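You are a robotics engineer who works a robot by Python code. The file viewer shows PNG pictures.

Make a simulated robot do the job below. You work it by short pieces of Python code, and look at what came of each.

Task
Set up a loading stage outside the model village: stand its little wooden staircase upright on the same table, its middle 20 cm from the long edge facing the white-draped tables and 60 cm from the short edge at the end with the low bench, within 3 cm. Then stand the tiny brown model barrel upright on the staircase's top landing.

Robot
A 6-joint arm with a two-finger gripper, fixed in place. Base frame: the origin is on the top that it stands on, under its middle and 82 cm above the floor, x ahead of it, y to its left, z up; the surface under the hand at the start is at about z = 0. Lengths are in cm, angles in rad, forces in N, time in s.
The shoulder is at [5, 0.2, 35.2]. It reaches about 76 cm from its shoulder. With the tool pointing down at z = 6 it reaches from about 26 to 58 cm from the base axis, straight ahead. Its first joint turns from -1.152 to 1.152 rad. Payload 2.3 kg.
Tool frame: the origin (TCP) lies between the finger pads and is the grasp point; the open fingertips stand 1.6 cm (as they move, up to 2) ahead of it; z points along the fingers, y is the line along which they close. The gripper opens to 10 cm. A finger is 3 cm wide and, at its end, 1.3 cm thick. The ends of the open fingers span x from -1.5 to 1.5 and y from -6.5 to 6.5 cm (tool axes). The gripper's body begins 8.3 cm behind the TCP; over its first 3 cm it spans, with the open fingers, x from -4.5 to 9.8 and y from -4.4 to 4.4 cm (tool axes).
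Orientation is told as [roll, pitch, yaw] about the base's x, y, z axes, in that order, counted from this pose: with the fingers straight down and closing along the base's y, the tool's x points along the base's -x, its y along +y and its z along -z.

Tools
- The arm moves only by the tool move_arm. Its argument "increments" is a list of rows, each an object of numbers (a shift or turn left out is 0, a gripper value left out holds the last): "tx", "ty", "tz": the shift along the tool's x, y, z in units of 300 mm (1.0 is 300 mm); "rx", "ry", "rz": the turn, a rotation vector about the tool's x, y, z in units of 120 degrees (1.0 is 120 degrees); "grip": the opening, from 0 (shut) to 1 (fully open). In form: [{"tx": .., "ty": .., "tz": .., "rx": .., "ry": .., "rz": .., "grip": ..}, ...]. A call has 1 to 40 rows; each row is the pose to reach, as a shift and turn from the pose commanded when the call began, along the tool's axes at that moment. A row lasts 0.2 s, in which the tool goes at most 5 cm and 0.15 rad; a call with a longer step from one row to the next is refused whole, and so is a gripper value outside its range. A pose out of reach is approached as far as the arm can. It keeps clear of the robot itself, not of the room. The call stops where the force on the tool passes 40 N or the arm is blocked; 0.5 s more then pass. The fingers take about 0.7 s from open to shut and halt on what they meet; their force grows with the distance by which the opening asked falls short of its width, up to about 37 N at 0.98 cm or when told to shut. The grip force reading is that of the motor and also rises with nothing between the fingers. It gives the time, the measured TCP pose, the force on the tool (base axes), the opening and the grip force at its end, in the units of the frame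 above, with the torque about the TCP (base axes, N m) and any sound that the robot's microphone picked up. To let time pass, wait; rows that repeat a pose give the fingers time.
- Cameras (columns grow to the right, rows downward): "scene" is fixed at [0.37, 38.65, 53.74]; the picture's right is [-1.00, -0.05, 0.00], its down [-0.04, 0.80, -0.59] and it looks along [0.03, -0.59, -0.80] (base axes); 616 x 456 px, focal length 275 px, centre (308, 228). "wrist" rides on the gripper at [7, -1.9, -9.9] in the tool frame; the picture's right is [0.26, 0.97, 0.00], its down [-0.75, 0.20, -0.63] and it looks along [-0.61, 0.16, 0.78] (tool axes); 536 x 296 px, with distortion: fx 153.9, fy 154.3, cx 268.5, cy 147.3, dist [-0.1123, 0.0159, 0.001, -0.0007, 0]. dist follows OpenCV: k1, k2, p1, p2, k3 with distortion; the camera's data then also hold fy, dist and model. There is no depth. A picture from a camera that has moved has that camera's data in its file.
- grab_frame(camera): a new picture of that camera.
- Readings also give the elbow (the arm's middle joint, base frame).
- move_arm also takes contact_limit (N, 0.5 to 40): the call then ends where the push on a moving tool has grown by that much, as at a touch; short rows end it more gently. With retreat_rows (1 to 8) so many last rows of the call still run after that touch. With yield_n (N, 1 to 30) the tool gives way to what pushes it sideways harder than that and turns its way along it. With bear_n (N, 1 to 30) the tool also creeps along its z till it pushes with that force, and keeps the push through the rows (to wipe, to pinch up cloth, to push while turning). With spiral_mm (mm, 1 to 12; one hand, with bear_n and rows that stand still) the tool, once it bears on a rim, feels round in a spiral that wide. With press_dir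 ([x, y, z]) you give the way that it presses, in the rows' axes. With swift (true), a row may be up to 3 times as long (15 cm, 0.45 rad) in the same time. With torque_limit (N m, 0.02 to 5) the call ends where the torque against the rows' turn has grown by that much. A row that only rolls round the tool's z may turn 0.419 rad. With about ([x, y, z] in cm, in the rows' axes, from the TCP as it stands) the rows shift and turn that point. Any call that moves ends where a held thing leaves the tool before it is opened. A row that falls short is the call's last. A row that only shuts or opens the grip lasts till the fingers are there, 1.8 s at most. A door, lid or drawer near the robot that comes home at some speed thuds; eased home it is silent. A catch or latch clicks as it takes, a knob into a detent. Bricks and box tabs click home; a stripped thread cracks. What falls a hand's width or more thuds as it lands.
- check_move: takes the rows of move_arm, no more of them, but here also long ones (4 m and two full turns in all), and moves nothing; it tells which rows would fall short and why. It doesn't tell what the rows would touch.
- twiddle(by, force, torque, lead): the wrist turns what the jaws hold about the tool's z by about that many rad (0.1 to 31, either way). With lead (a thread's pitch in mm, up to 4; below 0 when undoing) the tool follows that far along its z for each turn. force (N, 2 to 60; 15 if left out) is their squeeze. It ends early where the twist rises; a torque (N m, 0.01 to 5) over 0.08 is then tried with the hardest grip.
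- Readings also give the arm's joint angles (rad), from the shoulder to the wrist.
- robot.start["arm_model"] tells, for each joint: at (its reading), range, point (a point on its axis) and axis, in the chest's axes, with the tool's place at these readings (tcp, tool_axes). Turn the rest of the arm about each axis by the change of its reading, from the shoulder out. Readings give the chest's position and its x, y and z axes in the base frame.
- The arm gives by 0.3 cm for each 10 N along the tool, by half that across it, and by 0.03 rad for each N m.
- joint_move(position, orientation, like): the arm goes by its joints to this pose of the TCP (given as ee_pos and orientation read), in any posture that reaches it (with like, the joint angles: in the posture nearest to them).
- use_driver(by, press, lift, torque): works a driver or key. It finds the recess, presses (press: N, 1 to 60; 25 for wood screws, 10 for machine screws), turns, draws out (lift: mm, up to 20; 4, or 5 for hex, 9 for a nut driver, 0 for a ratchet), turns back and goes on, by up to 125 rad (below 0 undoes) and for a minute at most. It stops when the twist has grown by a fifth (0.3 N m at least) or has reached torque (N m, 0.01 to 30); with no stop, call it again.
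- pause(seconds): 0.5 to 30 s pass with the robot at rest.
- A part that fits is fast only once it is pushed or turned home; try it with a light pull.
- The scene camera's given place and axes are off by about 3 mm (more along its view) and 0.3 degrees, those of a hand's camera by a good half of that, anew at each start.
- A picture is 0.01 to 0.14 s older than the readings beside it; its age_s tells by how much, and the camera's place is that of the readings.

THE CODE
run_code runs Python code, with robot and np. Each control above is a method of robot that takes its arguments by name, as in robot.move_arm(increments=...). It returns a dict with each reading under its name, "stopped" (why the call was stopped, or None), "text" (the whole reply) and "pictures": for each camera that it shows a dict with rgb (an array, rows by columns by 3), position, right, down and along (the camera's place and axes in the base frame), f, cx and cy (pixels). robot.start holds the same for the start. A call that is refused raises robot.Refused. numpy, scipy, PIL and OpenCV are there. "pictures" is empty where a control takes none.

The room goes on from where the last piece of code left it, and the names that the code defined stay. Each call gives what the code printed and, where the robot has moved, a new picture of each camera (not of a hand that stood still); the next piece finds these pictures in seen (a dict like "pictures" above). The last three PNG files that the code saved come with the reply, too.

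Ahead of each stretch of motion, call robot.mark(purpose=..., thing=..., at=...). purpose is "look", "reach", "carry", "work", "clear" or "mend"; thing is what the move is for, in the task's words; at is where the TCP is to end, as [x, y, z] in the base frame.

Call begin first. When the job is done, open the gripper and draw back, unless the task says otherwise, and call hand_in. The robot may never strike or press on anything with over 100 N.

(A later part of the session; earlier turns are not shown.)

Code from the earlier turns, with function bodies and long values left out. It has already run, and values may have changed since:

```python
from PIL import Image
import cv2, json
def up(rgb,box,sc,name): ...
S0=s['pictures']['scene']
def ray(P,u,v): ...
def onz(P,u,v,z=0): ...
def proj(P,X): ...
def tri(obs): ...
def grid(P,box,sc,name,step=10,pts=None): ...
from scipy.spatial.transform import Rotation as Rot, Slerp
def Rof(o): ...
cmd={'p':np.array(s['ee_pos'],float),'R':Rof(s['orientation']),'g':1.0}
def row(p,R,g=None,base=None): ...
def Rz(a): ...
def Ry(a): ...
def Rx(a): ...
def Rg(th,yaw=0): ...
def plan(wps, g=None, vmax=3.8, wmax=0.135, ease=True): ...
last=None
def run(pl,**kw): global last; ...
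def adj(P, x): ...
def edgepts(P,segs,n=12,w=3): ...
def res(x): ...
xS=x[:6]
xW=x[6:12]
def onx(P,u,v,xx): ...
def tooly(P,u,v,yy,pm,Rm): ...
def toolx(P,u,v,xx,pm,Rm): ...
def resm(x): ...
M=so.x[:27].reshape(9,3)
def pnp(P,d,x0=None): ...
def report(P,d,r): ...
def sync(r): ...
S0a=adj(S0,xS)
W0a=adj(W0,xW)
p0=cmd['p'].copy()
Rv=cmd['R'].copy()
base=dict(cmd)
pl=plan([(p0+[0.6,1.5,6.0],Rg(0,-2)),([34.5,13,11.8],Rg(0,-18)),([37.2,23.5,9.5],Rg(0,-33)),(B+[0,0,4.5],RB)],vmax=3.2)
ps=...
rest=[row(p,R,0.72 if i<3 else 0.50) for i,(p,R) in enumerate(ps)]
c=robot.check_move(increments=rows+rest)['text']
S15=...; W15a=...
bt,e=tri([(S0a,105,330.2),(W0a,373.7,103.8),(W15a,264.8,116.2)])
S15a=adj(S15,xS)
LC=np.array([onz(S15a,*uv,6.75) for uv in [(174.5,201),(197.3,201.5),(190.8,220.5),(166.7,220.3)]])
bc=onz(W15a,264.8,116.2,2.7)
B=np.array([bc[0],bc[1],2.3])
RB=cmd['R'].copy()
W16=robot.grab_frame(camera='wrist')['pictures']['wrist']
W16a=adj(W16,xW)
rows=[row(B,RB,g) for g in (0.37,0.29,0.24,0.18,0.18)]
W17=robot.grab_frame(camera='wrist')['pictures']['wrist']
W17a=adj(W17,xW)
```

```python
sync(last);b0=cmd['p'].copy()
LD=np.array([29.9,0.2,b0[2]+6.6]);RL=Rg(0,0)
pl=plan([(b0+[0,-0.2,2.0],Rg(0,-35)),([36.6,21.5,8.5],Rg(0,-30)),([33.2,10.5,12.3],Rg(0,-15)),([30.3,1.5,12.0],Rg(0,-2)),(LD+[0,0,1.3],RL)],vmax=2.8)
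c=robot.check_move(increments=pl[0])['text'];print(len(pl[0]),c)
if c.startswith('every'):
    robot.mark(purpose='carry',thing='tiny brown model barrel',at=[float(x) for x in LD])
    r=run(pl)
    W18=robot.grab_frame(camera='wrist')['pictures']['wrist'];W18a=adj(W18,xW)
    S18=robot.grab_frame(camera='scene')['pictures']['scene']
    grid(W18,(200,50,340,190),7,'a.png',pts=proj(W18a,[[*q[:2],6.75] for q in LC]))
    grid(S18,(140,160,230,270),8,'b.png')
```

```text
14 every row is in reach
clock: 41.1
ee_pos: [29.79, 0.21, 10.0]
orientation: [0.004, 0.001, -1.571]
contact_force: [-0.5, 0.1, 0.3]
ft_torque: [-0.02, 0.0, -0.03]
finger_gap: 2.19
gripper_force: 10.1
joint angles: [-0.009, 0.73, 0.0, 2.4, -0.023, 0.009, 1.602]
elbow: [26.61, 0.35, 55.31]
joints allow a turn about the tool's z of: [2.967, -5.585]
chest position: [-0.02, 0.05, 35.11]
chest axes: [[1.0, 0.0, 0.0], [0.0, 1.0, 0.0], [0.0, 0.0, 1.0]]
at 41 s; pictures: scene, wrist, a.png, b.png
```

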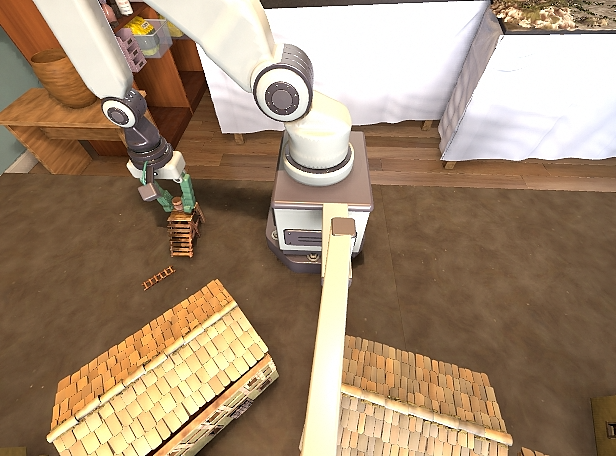

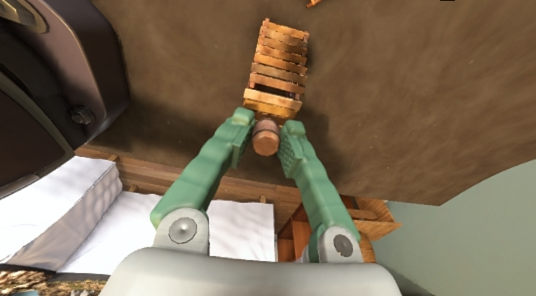

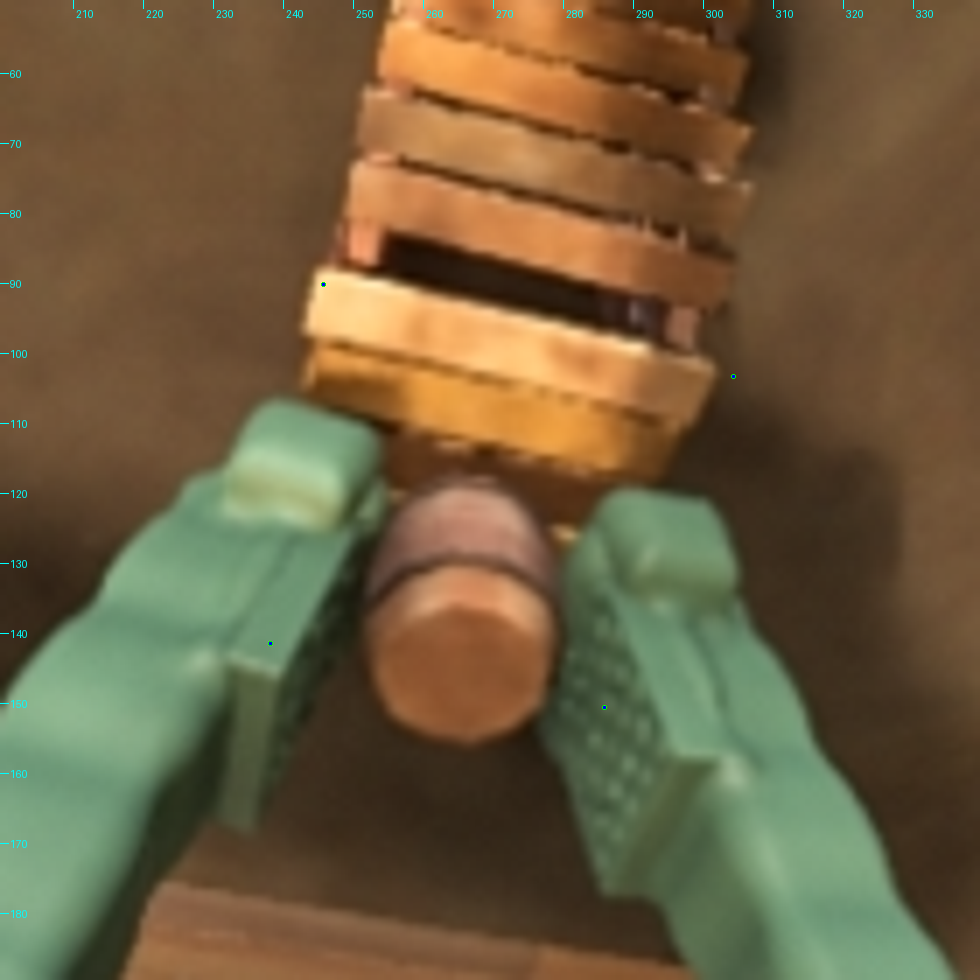

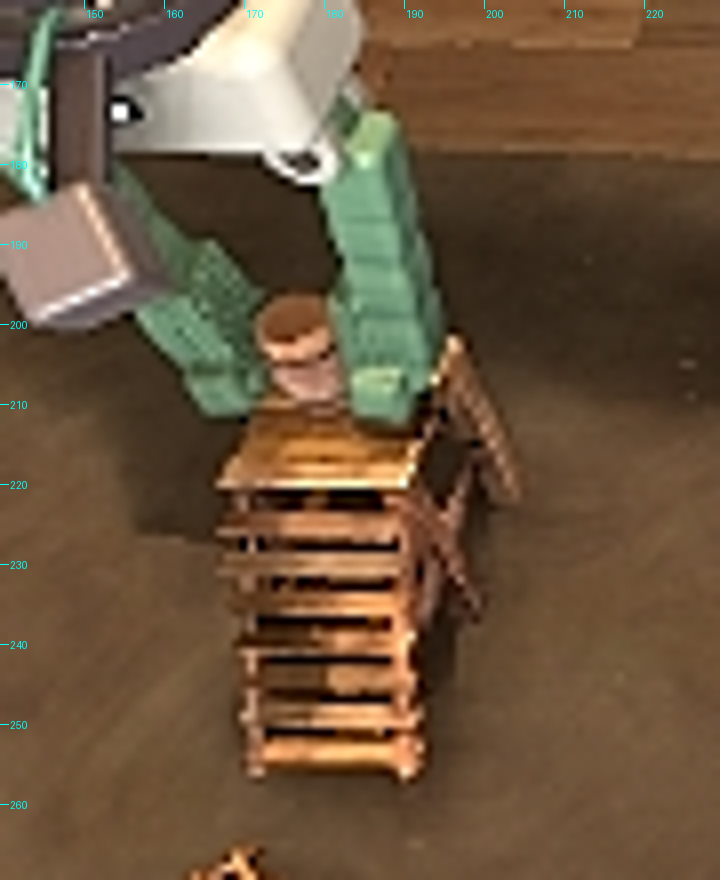

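```python
a=onz(W18a,244.8,87.7,6.75);b=onz(W18a,301.7,101,6.75);print(a,b,(a+b)/2-[0,2.75,0])
sync(last);p0=cmd['p'].copy();Rv=cmd['R'].copy()
rows=[row(p0+[0.03,0,-d],Rv) for d in (0.4,0.75,0.95,1.1,1.2,1.3,1.4,1.5,1.6)]
r=run((rows,p0+[0.03,0,-1.6],Rv,0.18),contact_limit=2.0)
W19=robot.grab_frame(camera='wrist')['pictures']['wrist']
S19=robot.grab_frame(camera='scene')['pictures']['scene']
grid(W19,(200,50,340,190),7,'a.png')
grid(S19,(140,160,230,270),8,'b.png')
```

```text
[27.18  2.94  6.75] [32.24  3.08  6.75] [29.71  0.26  6.75]
clock: 42.6
ee_pos: [29.84, 0.17, 9.08]
orientation: [0.005, 0.001, -1.571]
contact_force: [-0.1, 0.2, 0.2]
ft_torque: [-0.01, 0.01, -0.03]
finger_gap: 2.19
gripper_force: 9.7
joint angles: [-0.007, 0.77, 0.0, 2.388, 0.044, -0.019, 1.534]
elbow: [27.57, 0.4, 54.86]
joints allow a turn about the tool's z of: [2.793, -6.283]
chest position: [-0.02, 0.05, 35.11]
chest axes: [[1.0, 0.0, 0.0], [0.0, 1.0, 0.0], [0.0, 0.0, 1.0]]
stopped in row 5: the force on the tool changed by as much as was asked; the commanded pose now lies on the row's line, as far along as the tool got
at 43 s; pictures: scene, wrist, a.png, b.png
```

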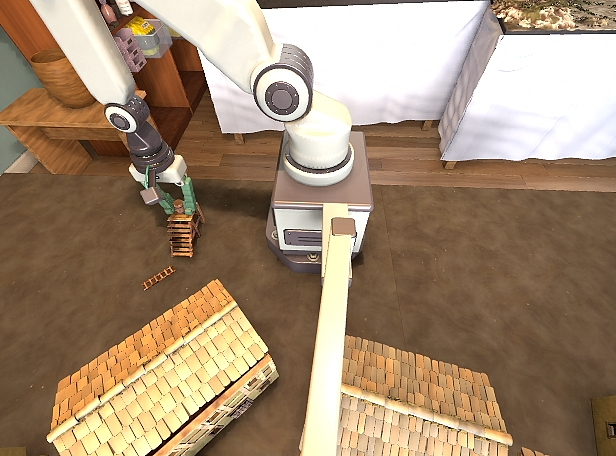

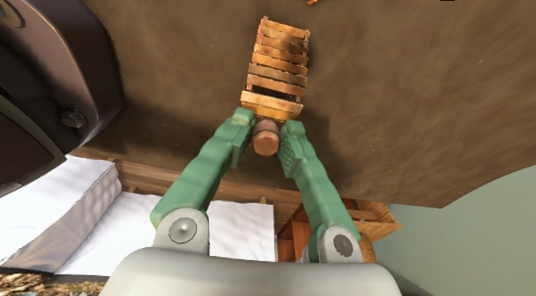

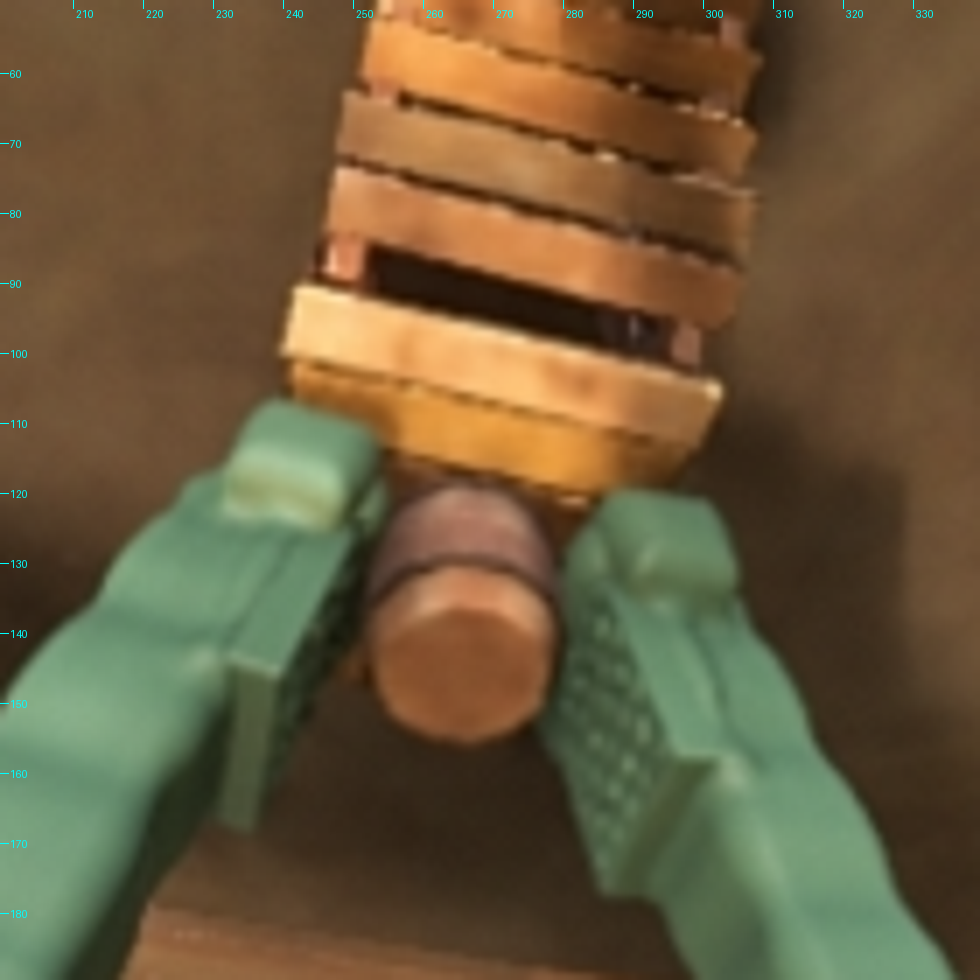

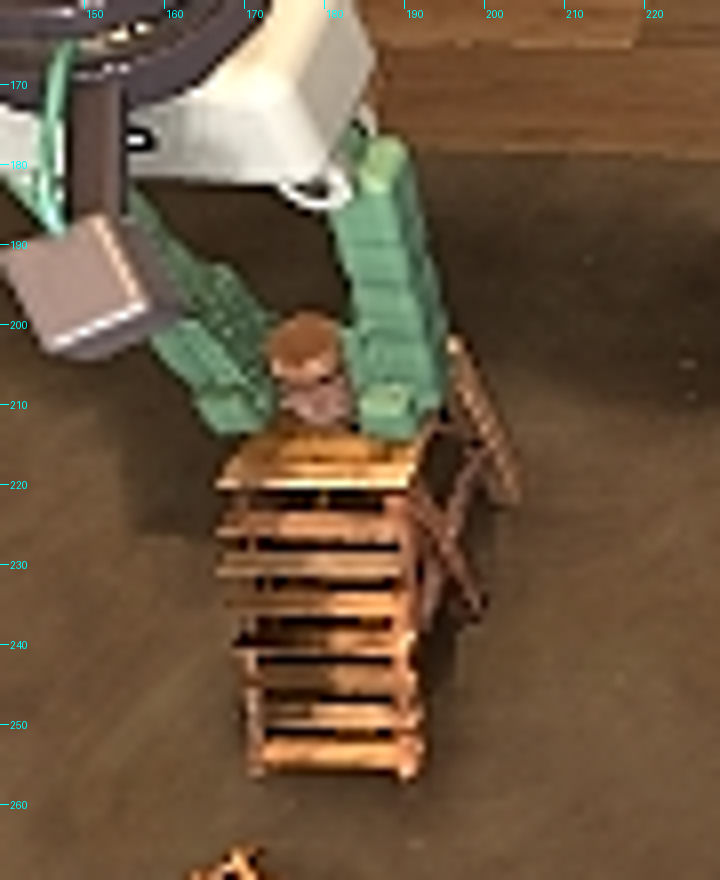

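```python
r=robot.pause(seconds=1.0);print(r['text'])
W19a=adj(W19,xW)
# staircase pose from this picture, to get the landing's height under the barrel
grid(W19,(225,5,325,125),9,'a.png')
for nm,(p,q) in {'fn':((244.8,87.7),(241.8,90)),'ff':((301.7,101),(302.7,104))}.items():
    print(nm,tri([(W18a,*p),(W19a,*q),(S15a,*{'fn':(190.8,220.5),'ff':(166.7,220.3)}[nm])]))
for z in (6.6,6.75,6.9,7.05): print(z,np.linalg.norm(onz(W19a,241.8,90,z)-onz(W19a,302.7,104,z)),np.linalg.norm(M[2]-M[3]))
```

```text
clock: 43.6
ee_pos: [29.84, 0.18, 9.08]
orientation: [0.005, 0.001, -1.571]
contact_force: [0.3, 0.3, -0.9]
mean force: [-0.03, 0.11, 0.07]
ft_torque: [0.02, 0.02, 0.0]
finger_gap: 2.19
gripper_force: 9.4
joint angles: [-0.007, 0.77, 0.0, 2.388, 0.042, -0.021, 1.534]
elbow: [27.57, 0.4, 54.86]
chest position: [-0.02, 0.05, 35.11]
chest axes: [[1.0, 0.0, 0.0], [0.0, 1.0, 0.0], [0.0, 0.0, 1.0]]
fn (array([27.21,  2.93,  6.92]), [0.07, 0.05, 0.04])
ff (array([32.15,  3.22,  7.21]), [0.06, 0.08, 0.1])
6.6 5.111404515686535 5.152246166951549
6.75 5.048117219045486 5.152246166951549
6.9 4.984829922404433 5.152246166951549
7.05 4.921542625763392 5.152246166951549
at 44 s; pictures: scene, wrist, a.png
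```

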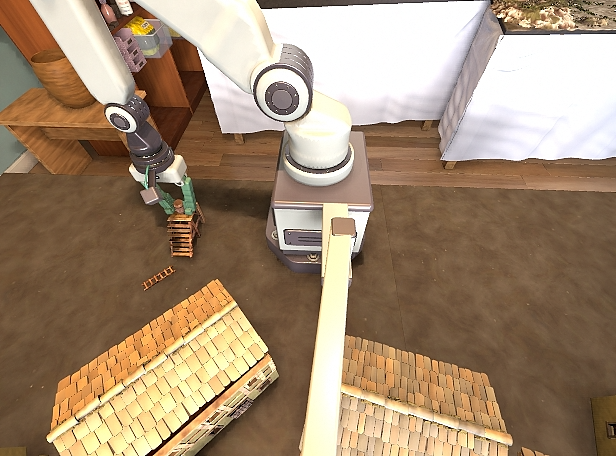

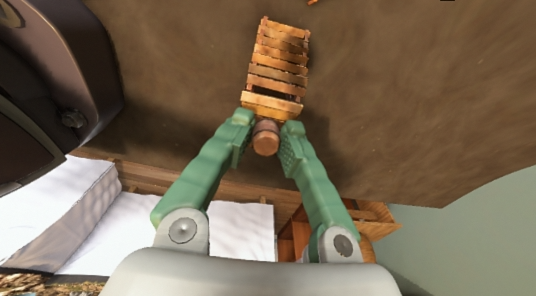

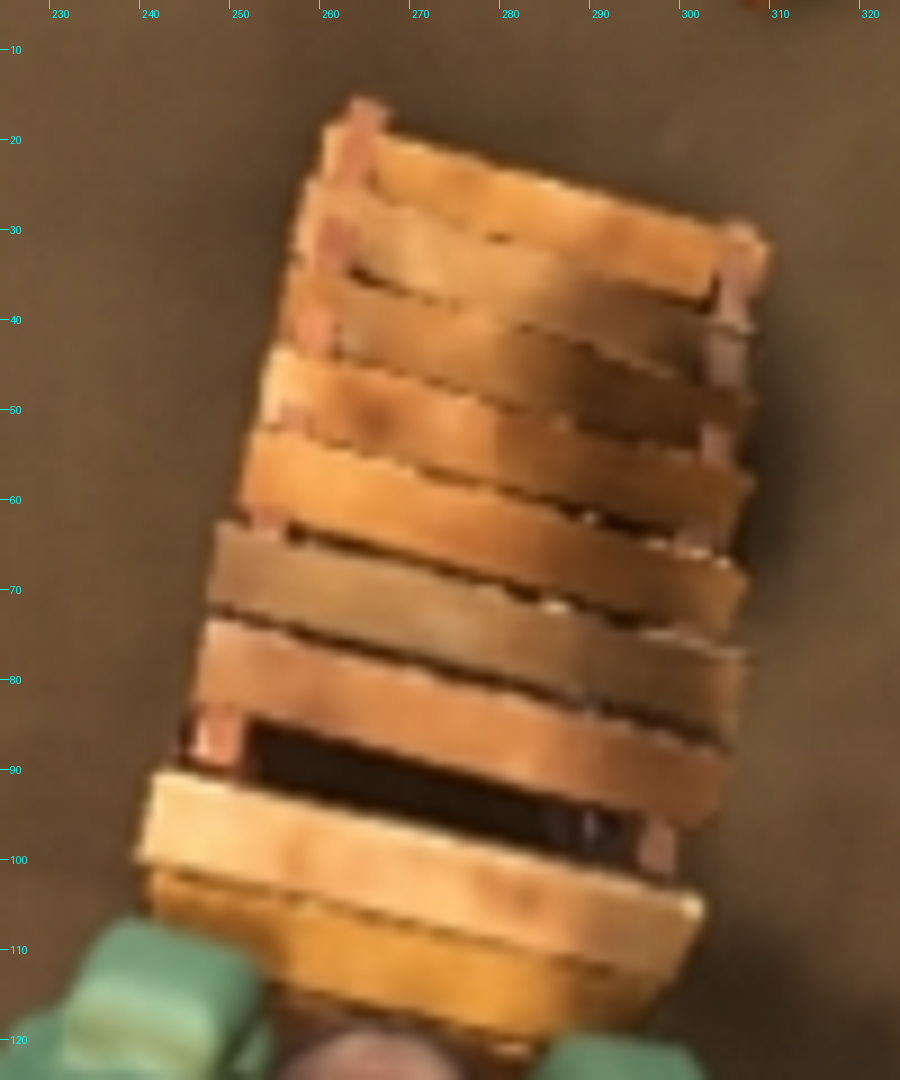

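```python
sync(r);p0=cmd['p'].copy();Rv=cmd['R'].copy()
rows=[row(p0+[0,0,-d],Rv) for d in (0.08,0.16,0.24,0.32,0.40,0.48)]
r=run((rows,p0+[0,0,-0.48],Rv,0.18),contact_limit=3.0)
W20=robot.grab_frame(camera='wrist')['pictures']['wrist']
grid(W20,(200,50,340,190),7,'a.png')
```

```text
clock: 44.5
ee_pos: [29.84, 0.17, 9.07]
orientation: [0.005, -0.001, -1.571]
contact_force: [0.4, -1.2, 0.0]
ft_torque: [0.01, -0.02, -0.02]
finger_gap: 2.19
gripper_force: 10.3
joint angles: [-0.007, 0.77, 0.0, 2.388, 0.063, -0.021, 1.515]
elbow: [27.57, 0.4, 54.86]
joints allow a turn about the tool's z of: [2.793, -6.283]
chest position: [-0.02, 0.05, 35.11]
chest axes: [[1.0, 0.0, 0.0], [0.0, 1.0, 0.0], [0.0, 0.0, 1.0]]
stopped in row 2: the force on the tool changed by as much as was asked; the commanded pose now lies on the row's line, as far along as the tool got
at 45 s; pictures: scene, wrist, a.png
```

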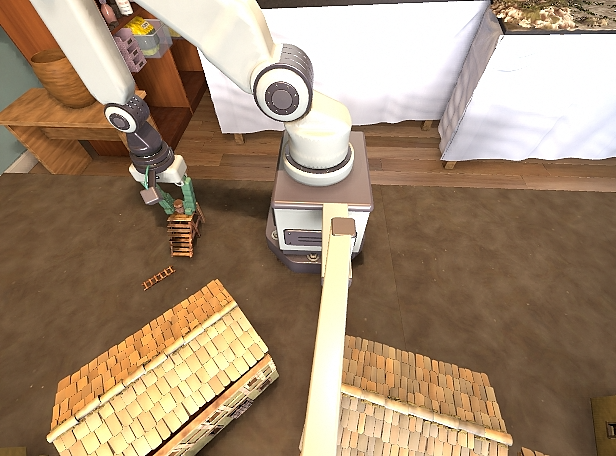

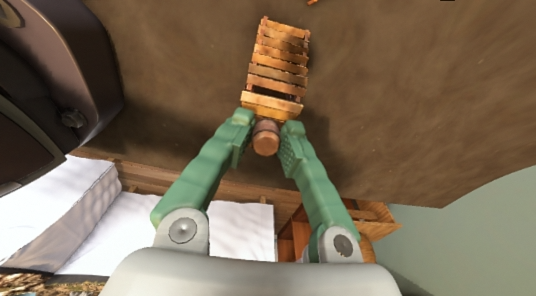

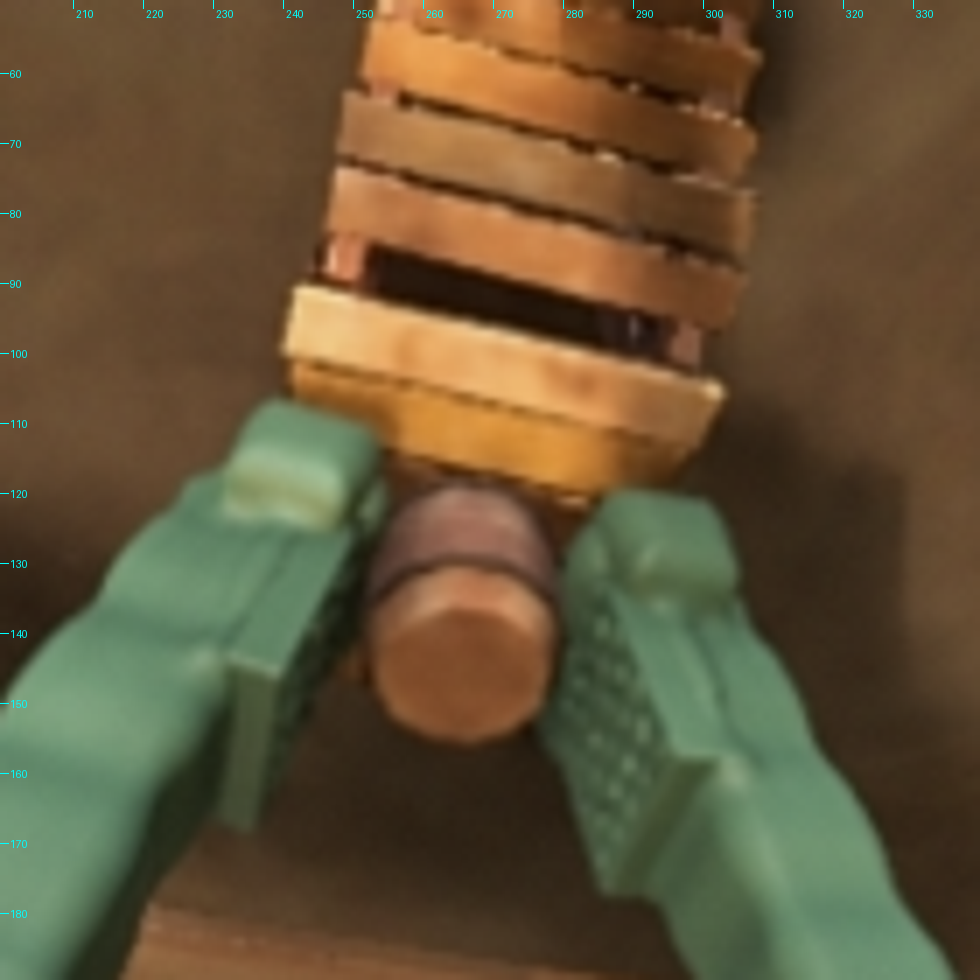

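```python
sync(last);p0=cmd['p'].copy();Rv=cmd['R'].copy()
seq=[([0,0,0],0.27),([0,0,0.1],0.38),([0,0,0.6],0.45),([0,0,2.0],0.45),([0,0,4.2],0.45),([0.8,0,7.0],0.7),([2.4,0,9.8],1.0),([4.2,0,11.8],1.0),([5,0,12.5],1.0)]
rows=[row(p0+d,Rv,g) for d,g in seq];pe=p0+seq[-1][0]
c=robot.check_move(increments=rows)['text'];print(c)
if c.startswith('every'):
    robot.mark(purpose='clear',thing='tiny brown model barrel',at=[float(x) for x in pe])
    r=run((rows,pe,Rv,1.0))
    W21=robot.grab_frame(camera='wrist')['pictures']['wrist'];W21a=adj(W21,xW)
    S21=robot.grab_frame(camera='scene')['pictures']['scene'];S21a=adj(S21,xS)
    grid(W21,(180,0,300,110),9,'a.png')
    grid(S21,(140,180,230,300),8,'b.png')
    grid(W21,(0,0,536,296),3,'c.png',step=20)
```

```text
every row is in reach
clock: 47.0
ee_pos: [34.92, 0.27, 21.75]
orientation: [-0.001, 0.001, -1.571]
contact_force: [0.3, -0.2, 0.0]
ft_torque: [0.02, 0.03, 0.0]
finger_gap: 10.01
gripper_force: 0.0
joint angles: [-0.007, 0.405, 0.0, 2.136, 0.002, 0.604, 1.578]
elbow: [18.66, 0.19, 61.36]
joints allow a turn about the tool's z of: [1.396, -4.538]
chest position: [-0.02, 0.05, 35.11]
chest axes: [[1.0, 0.0, 0.0], [0.0, 1.0, 0.0], [0.0, 0.0, 1.0]]
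at 47 s; pictures: scene, wrist, a.png, b.png, c.png
```

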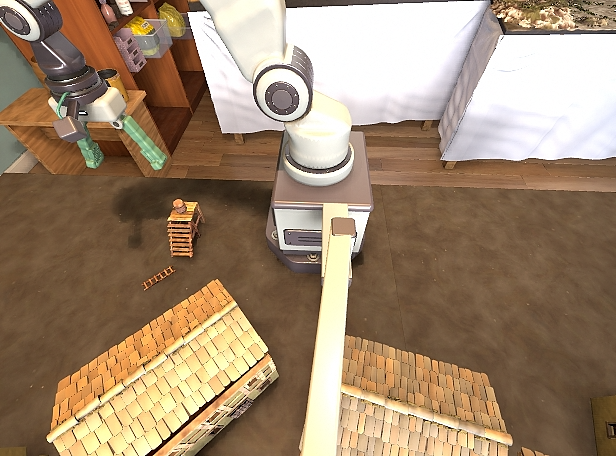

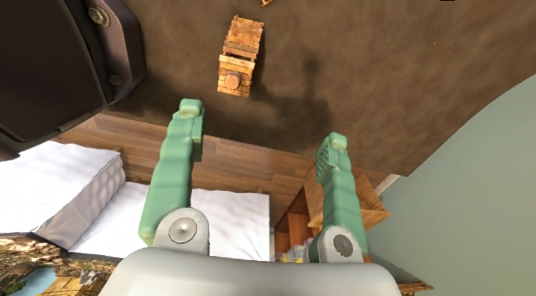

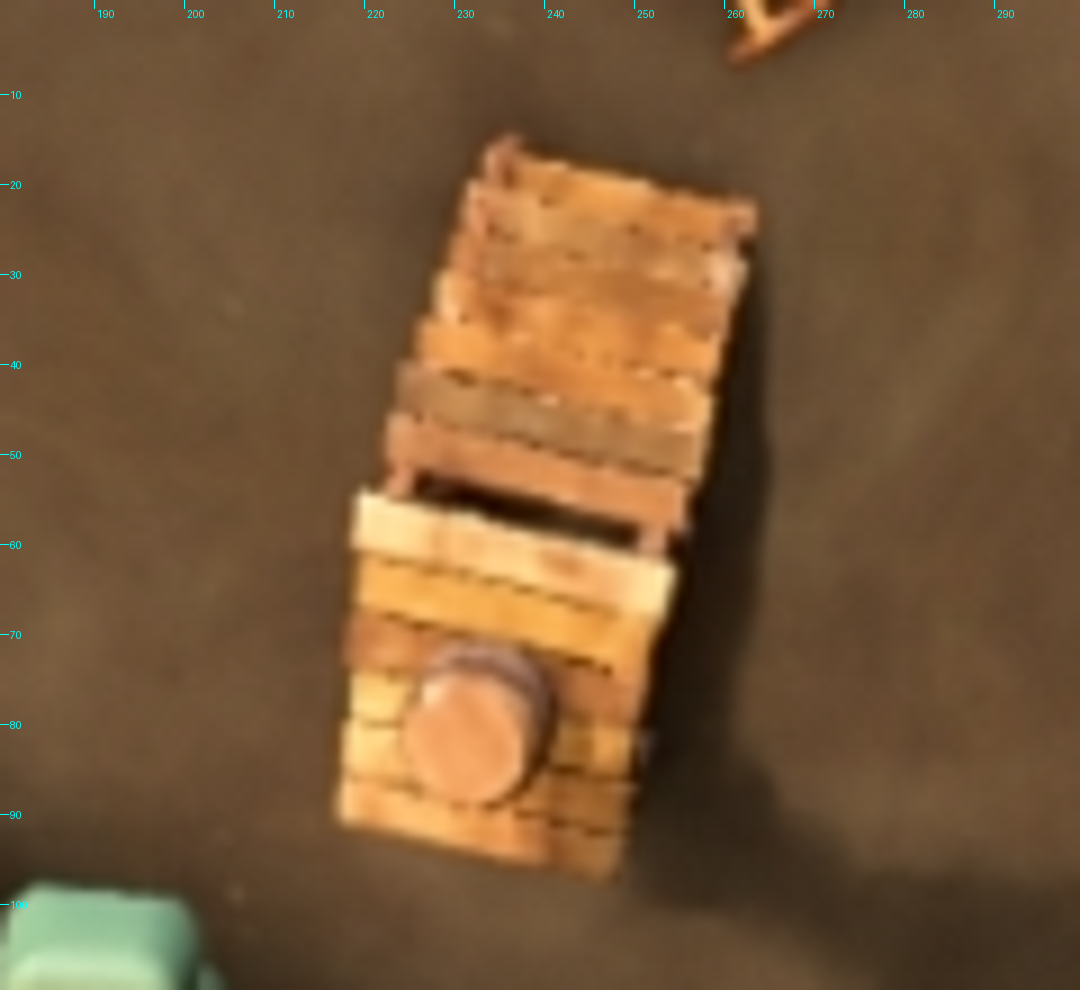

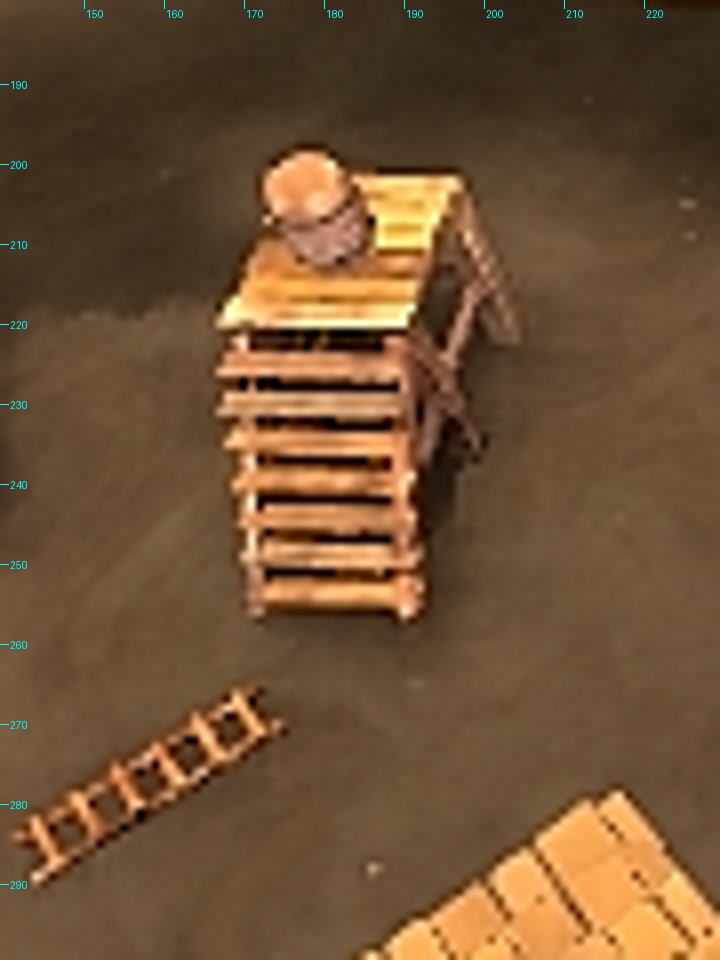

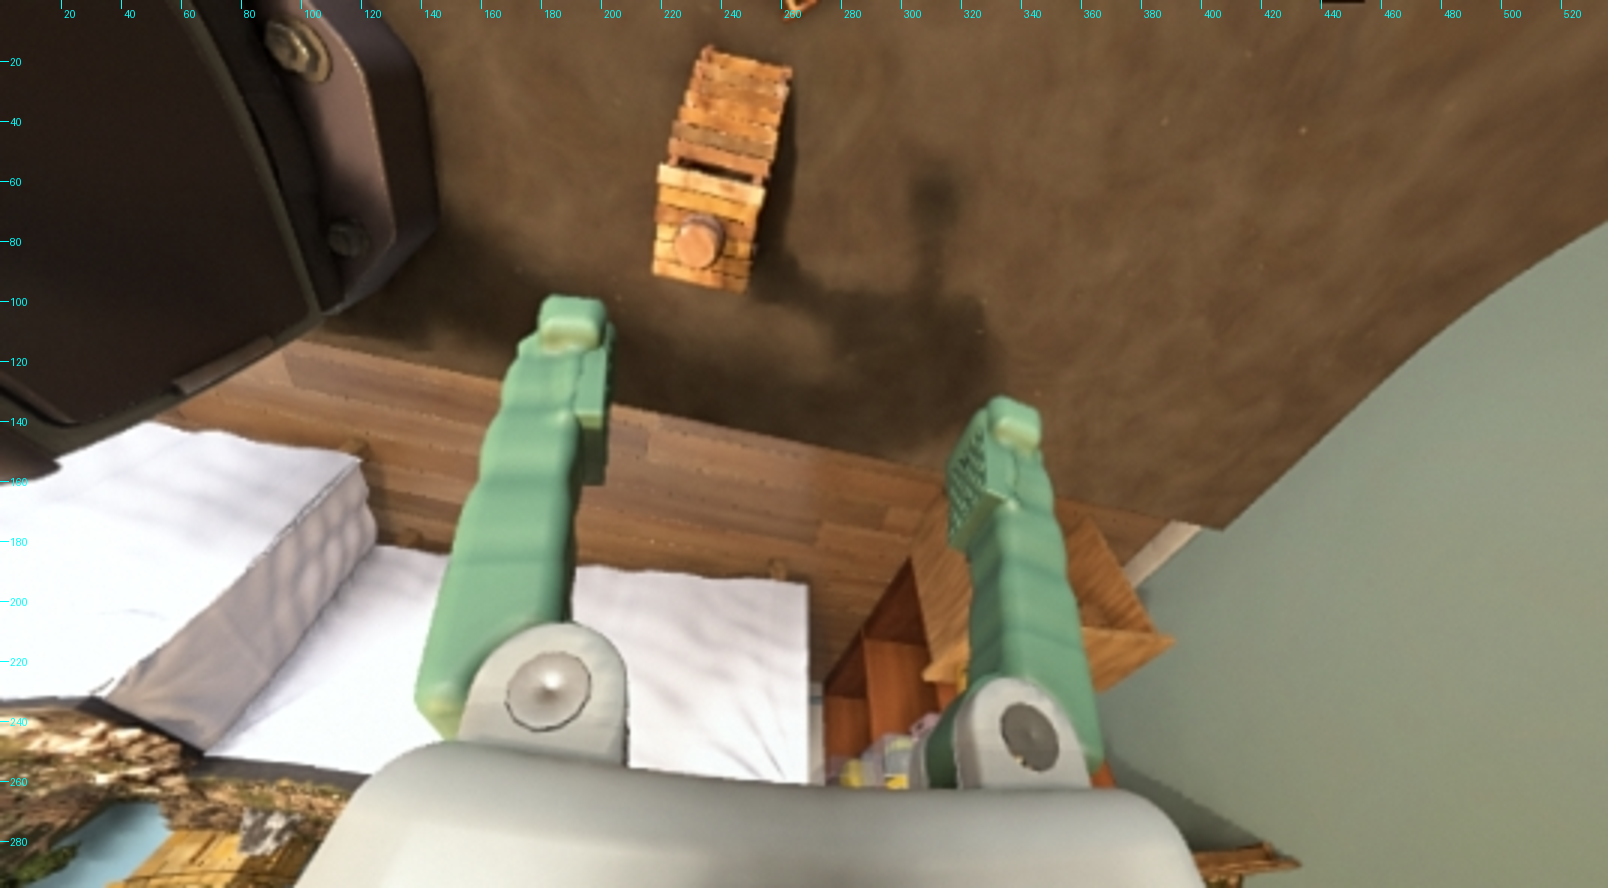

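```python
c4=np.array([onz(W21a,217,91,6.85),onz(W21a,248,97,6.85),onz(W21a,235,14.5,0.4),onz(W21a,263.5,22,0.4)]);mid=c4.mean(0);print(c4,mid)
for h in (0,0.2):
    le=np.mean([onz(W21a,*uv,h)[1] for uv in edgepts(W21,[((210,135),(310,154.5))],w=2)])
    se=np.mean([onz(W21a,*uv,h)[0] for uv in edgepts(W21,[((410,174),(470,118))],w=2)])
    print('h',h,'to long edge',round(mid[1]-le,1),'to short edge',round(se-mid[0],1),'corner',onz(W21a,407.3,176.3,h))
print('barrel top',tri([(W21a,231.3,81.7),(S21a,177.8,202.5)]))
d=np.abs(cv2.GaussianBlur(S21['rgb'].astype(float),(0,0),1)-cv2.GaussianBlur(S0['rgb'].astype(float),(0,0),1)).max(2)
Image.fromarray(np.clip(d*3,0,255).astype(np.uint8)).resize((1232,912)).save('d.png')
```

```text
[[27.23 -2.69  6.85]
 [32.31 -2.47  6.85]
 [27.3   8.37  0.4 ]
 [32.04  8.43  0.4 ]] [29.72  2.91  3.62]
h 0 to long edge 20.2 to short edge 60.3 corner [ 90.07 -17.1    0.  ]
h 0.2 to long edge 20.0 to short edge 60.0 corner [ 89.71 -16.94   0.2 ]
barrel top (array([29.79,  0.31,  9.77]), [0.03, 0.03])
at 47 s; pictures: d.png
```

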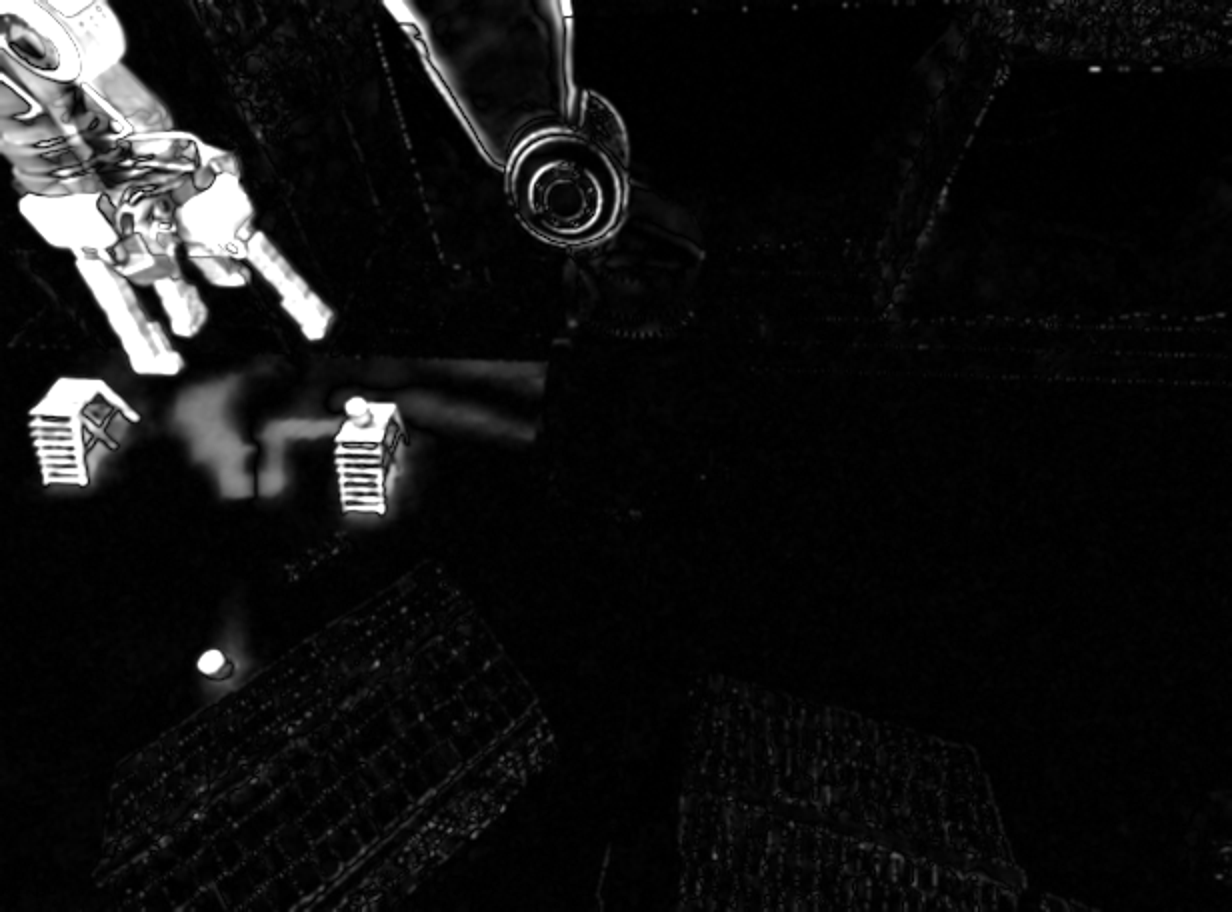

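Request:
hand_in()

```text
Handed in.
```

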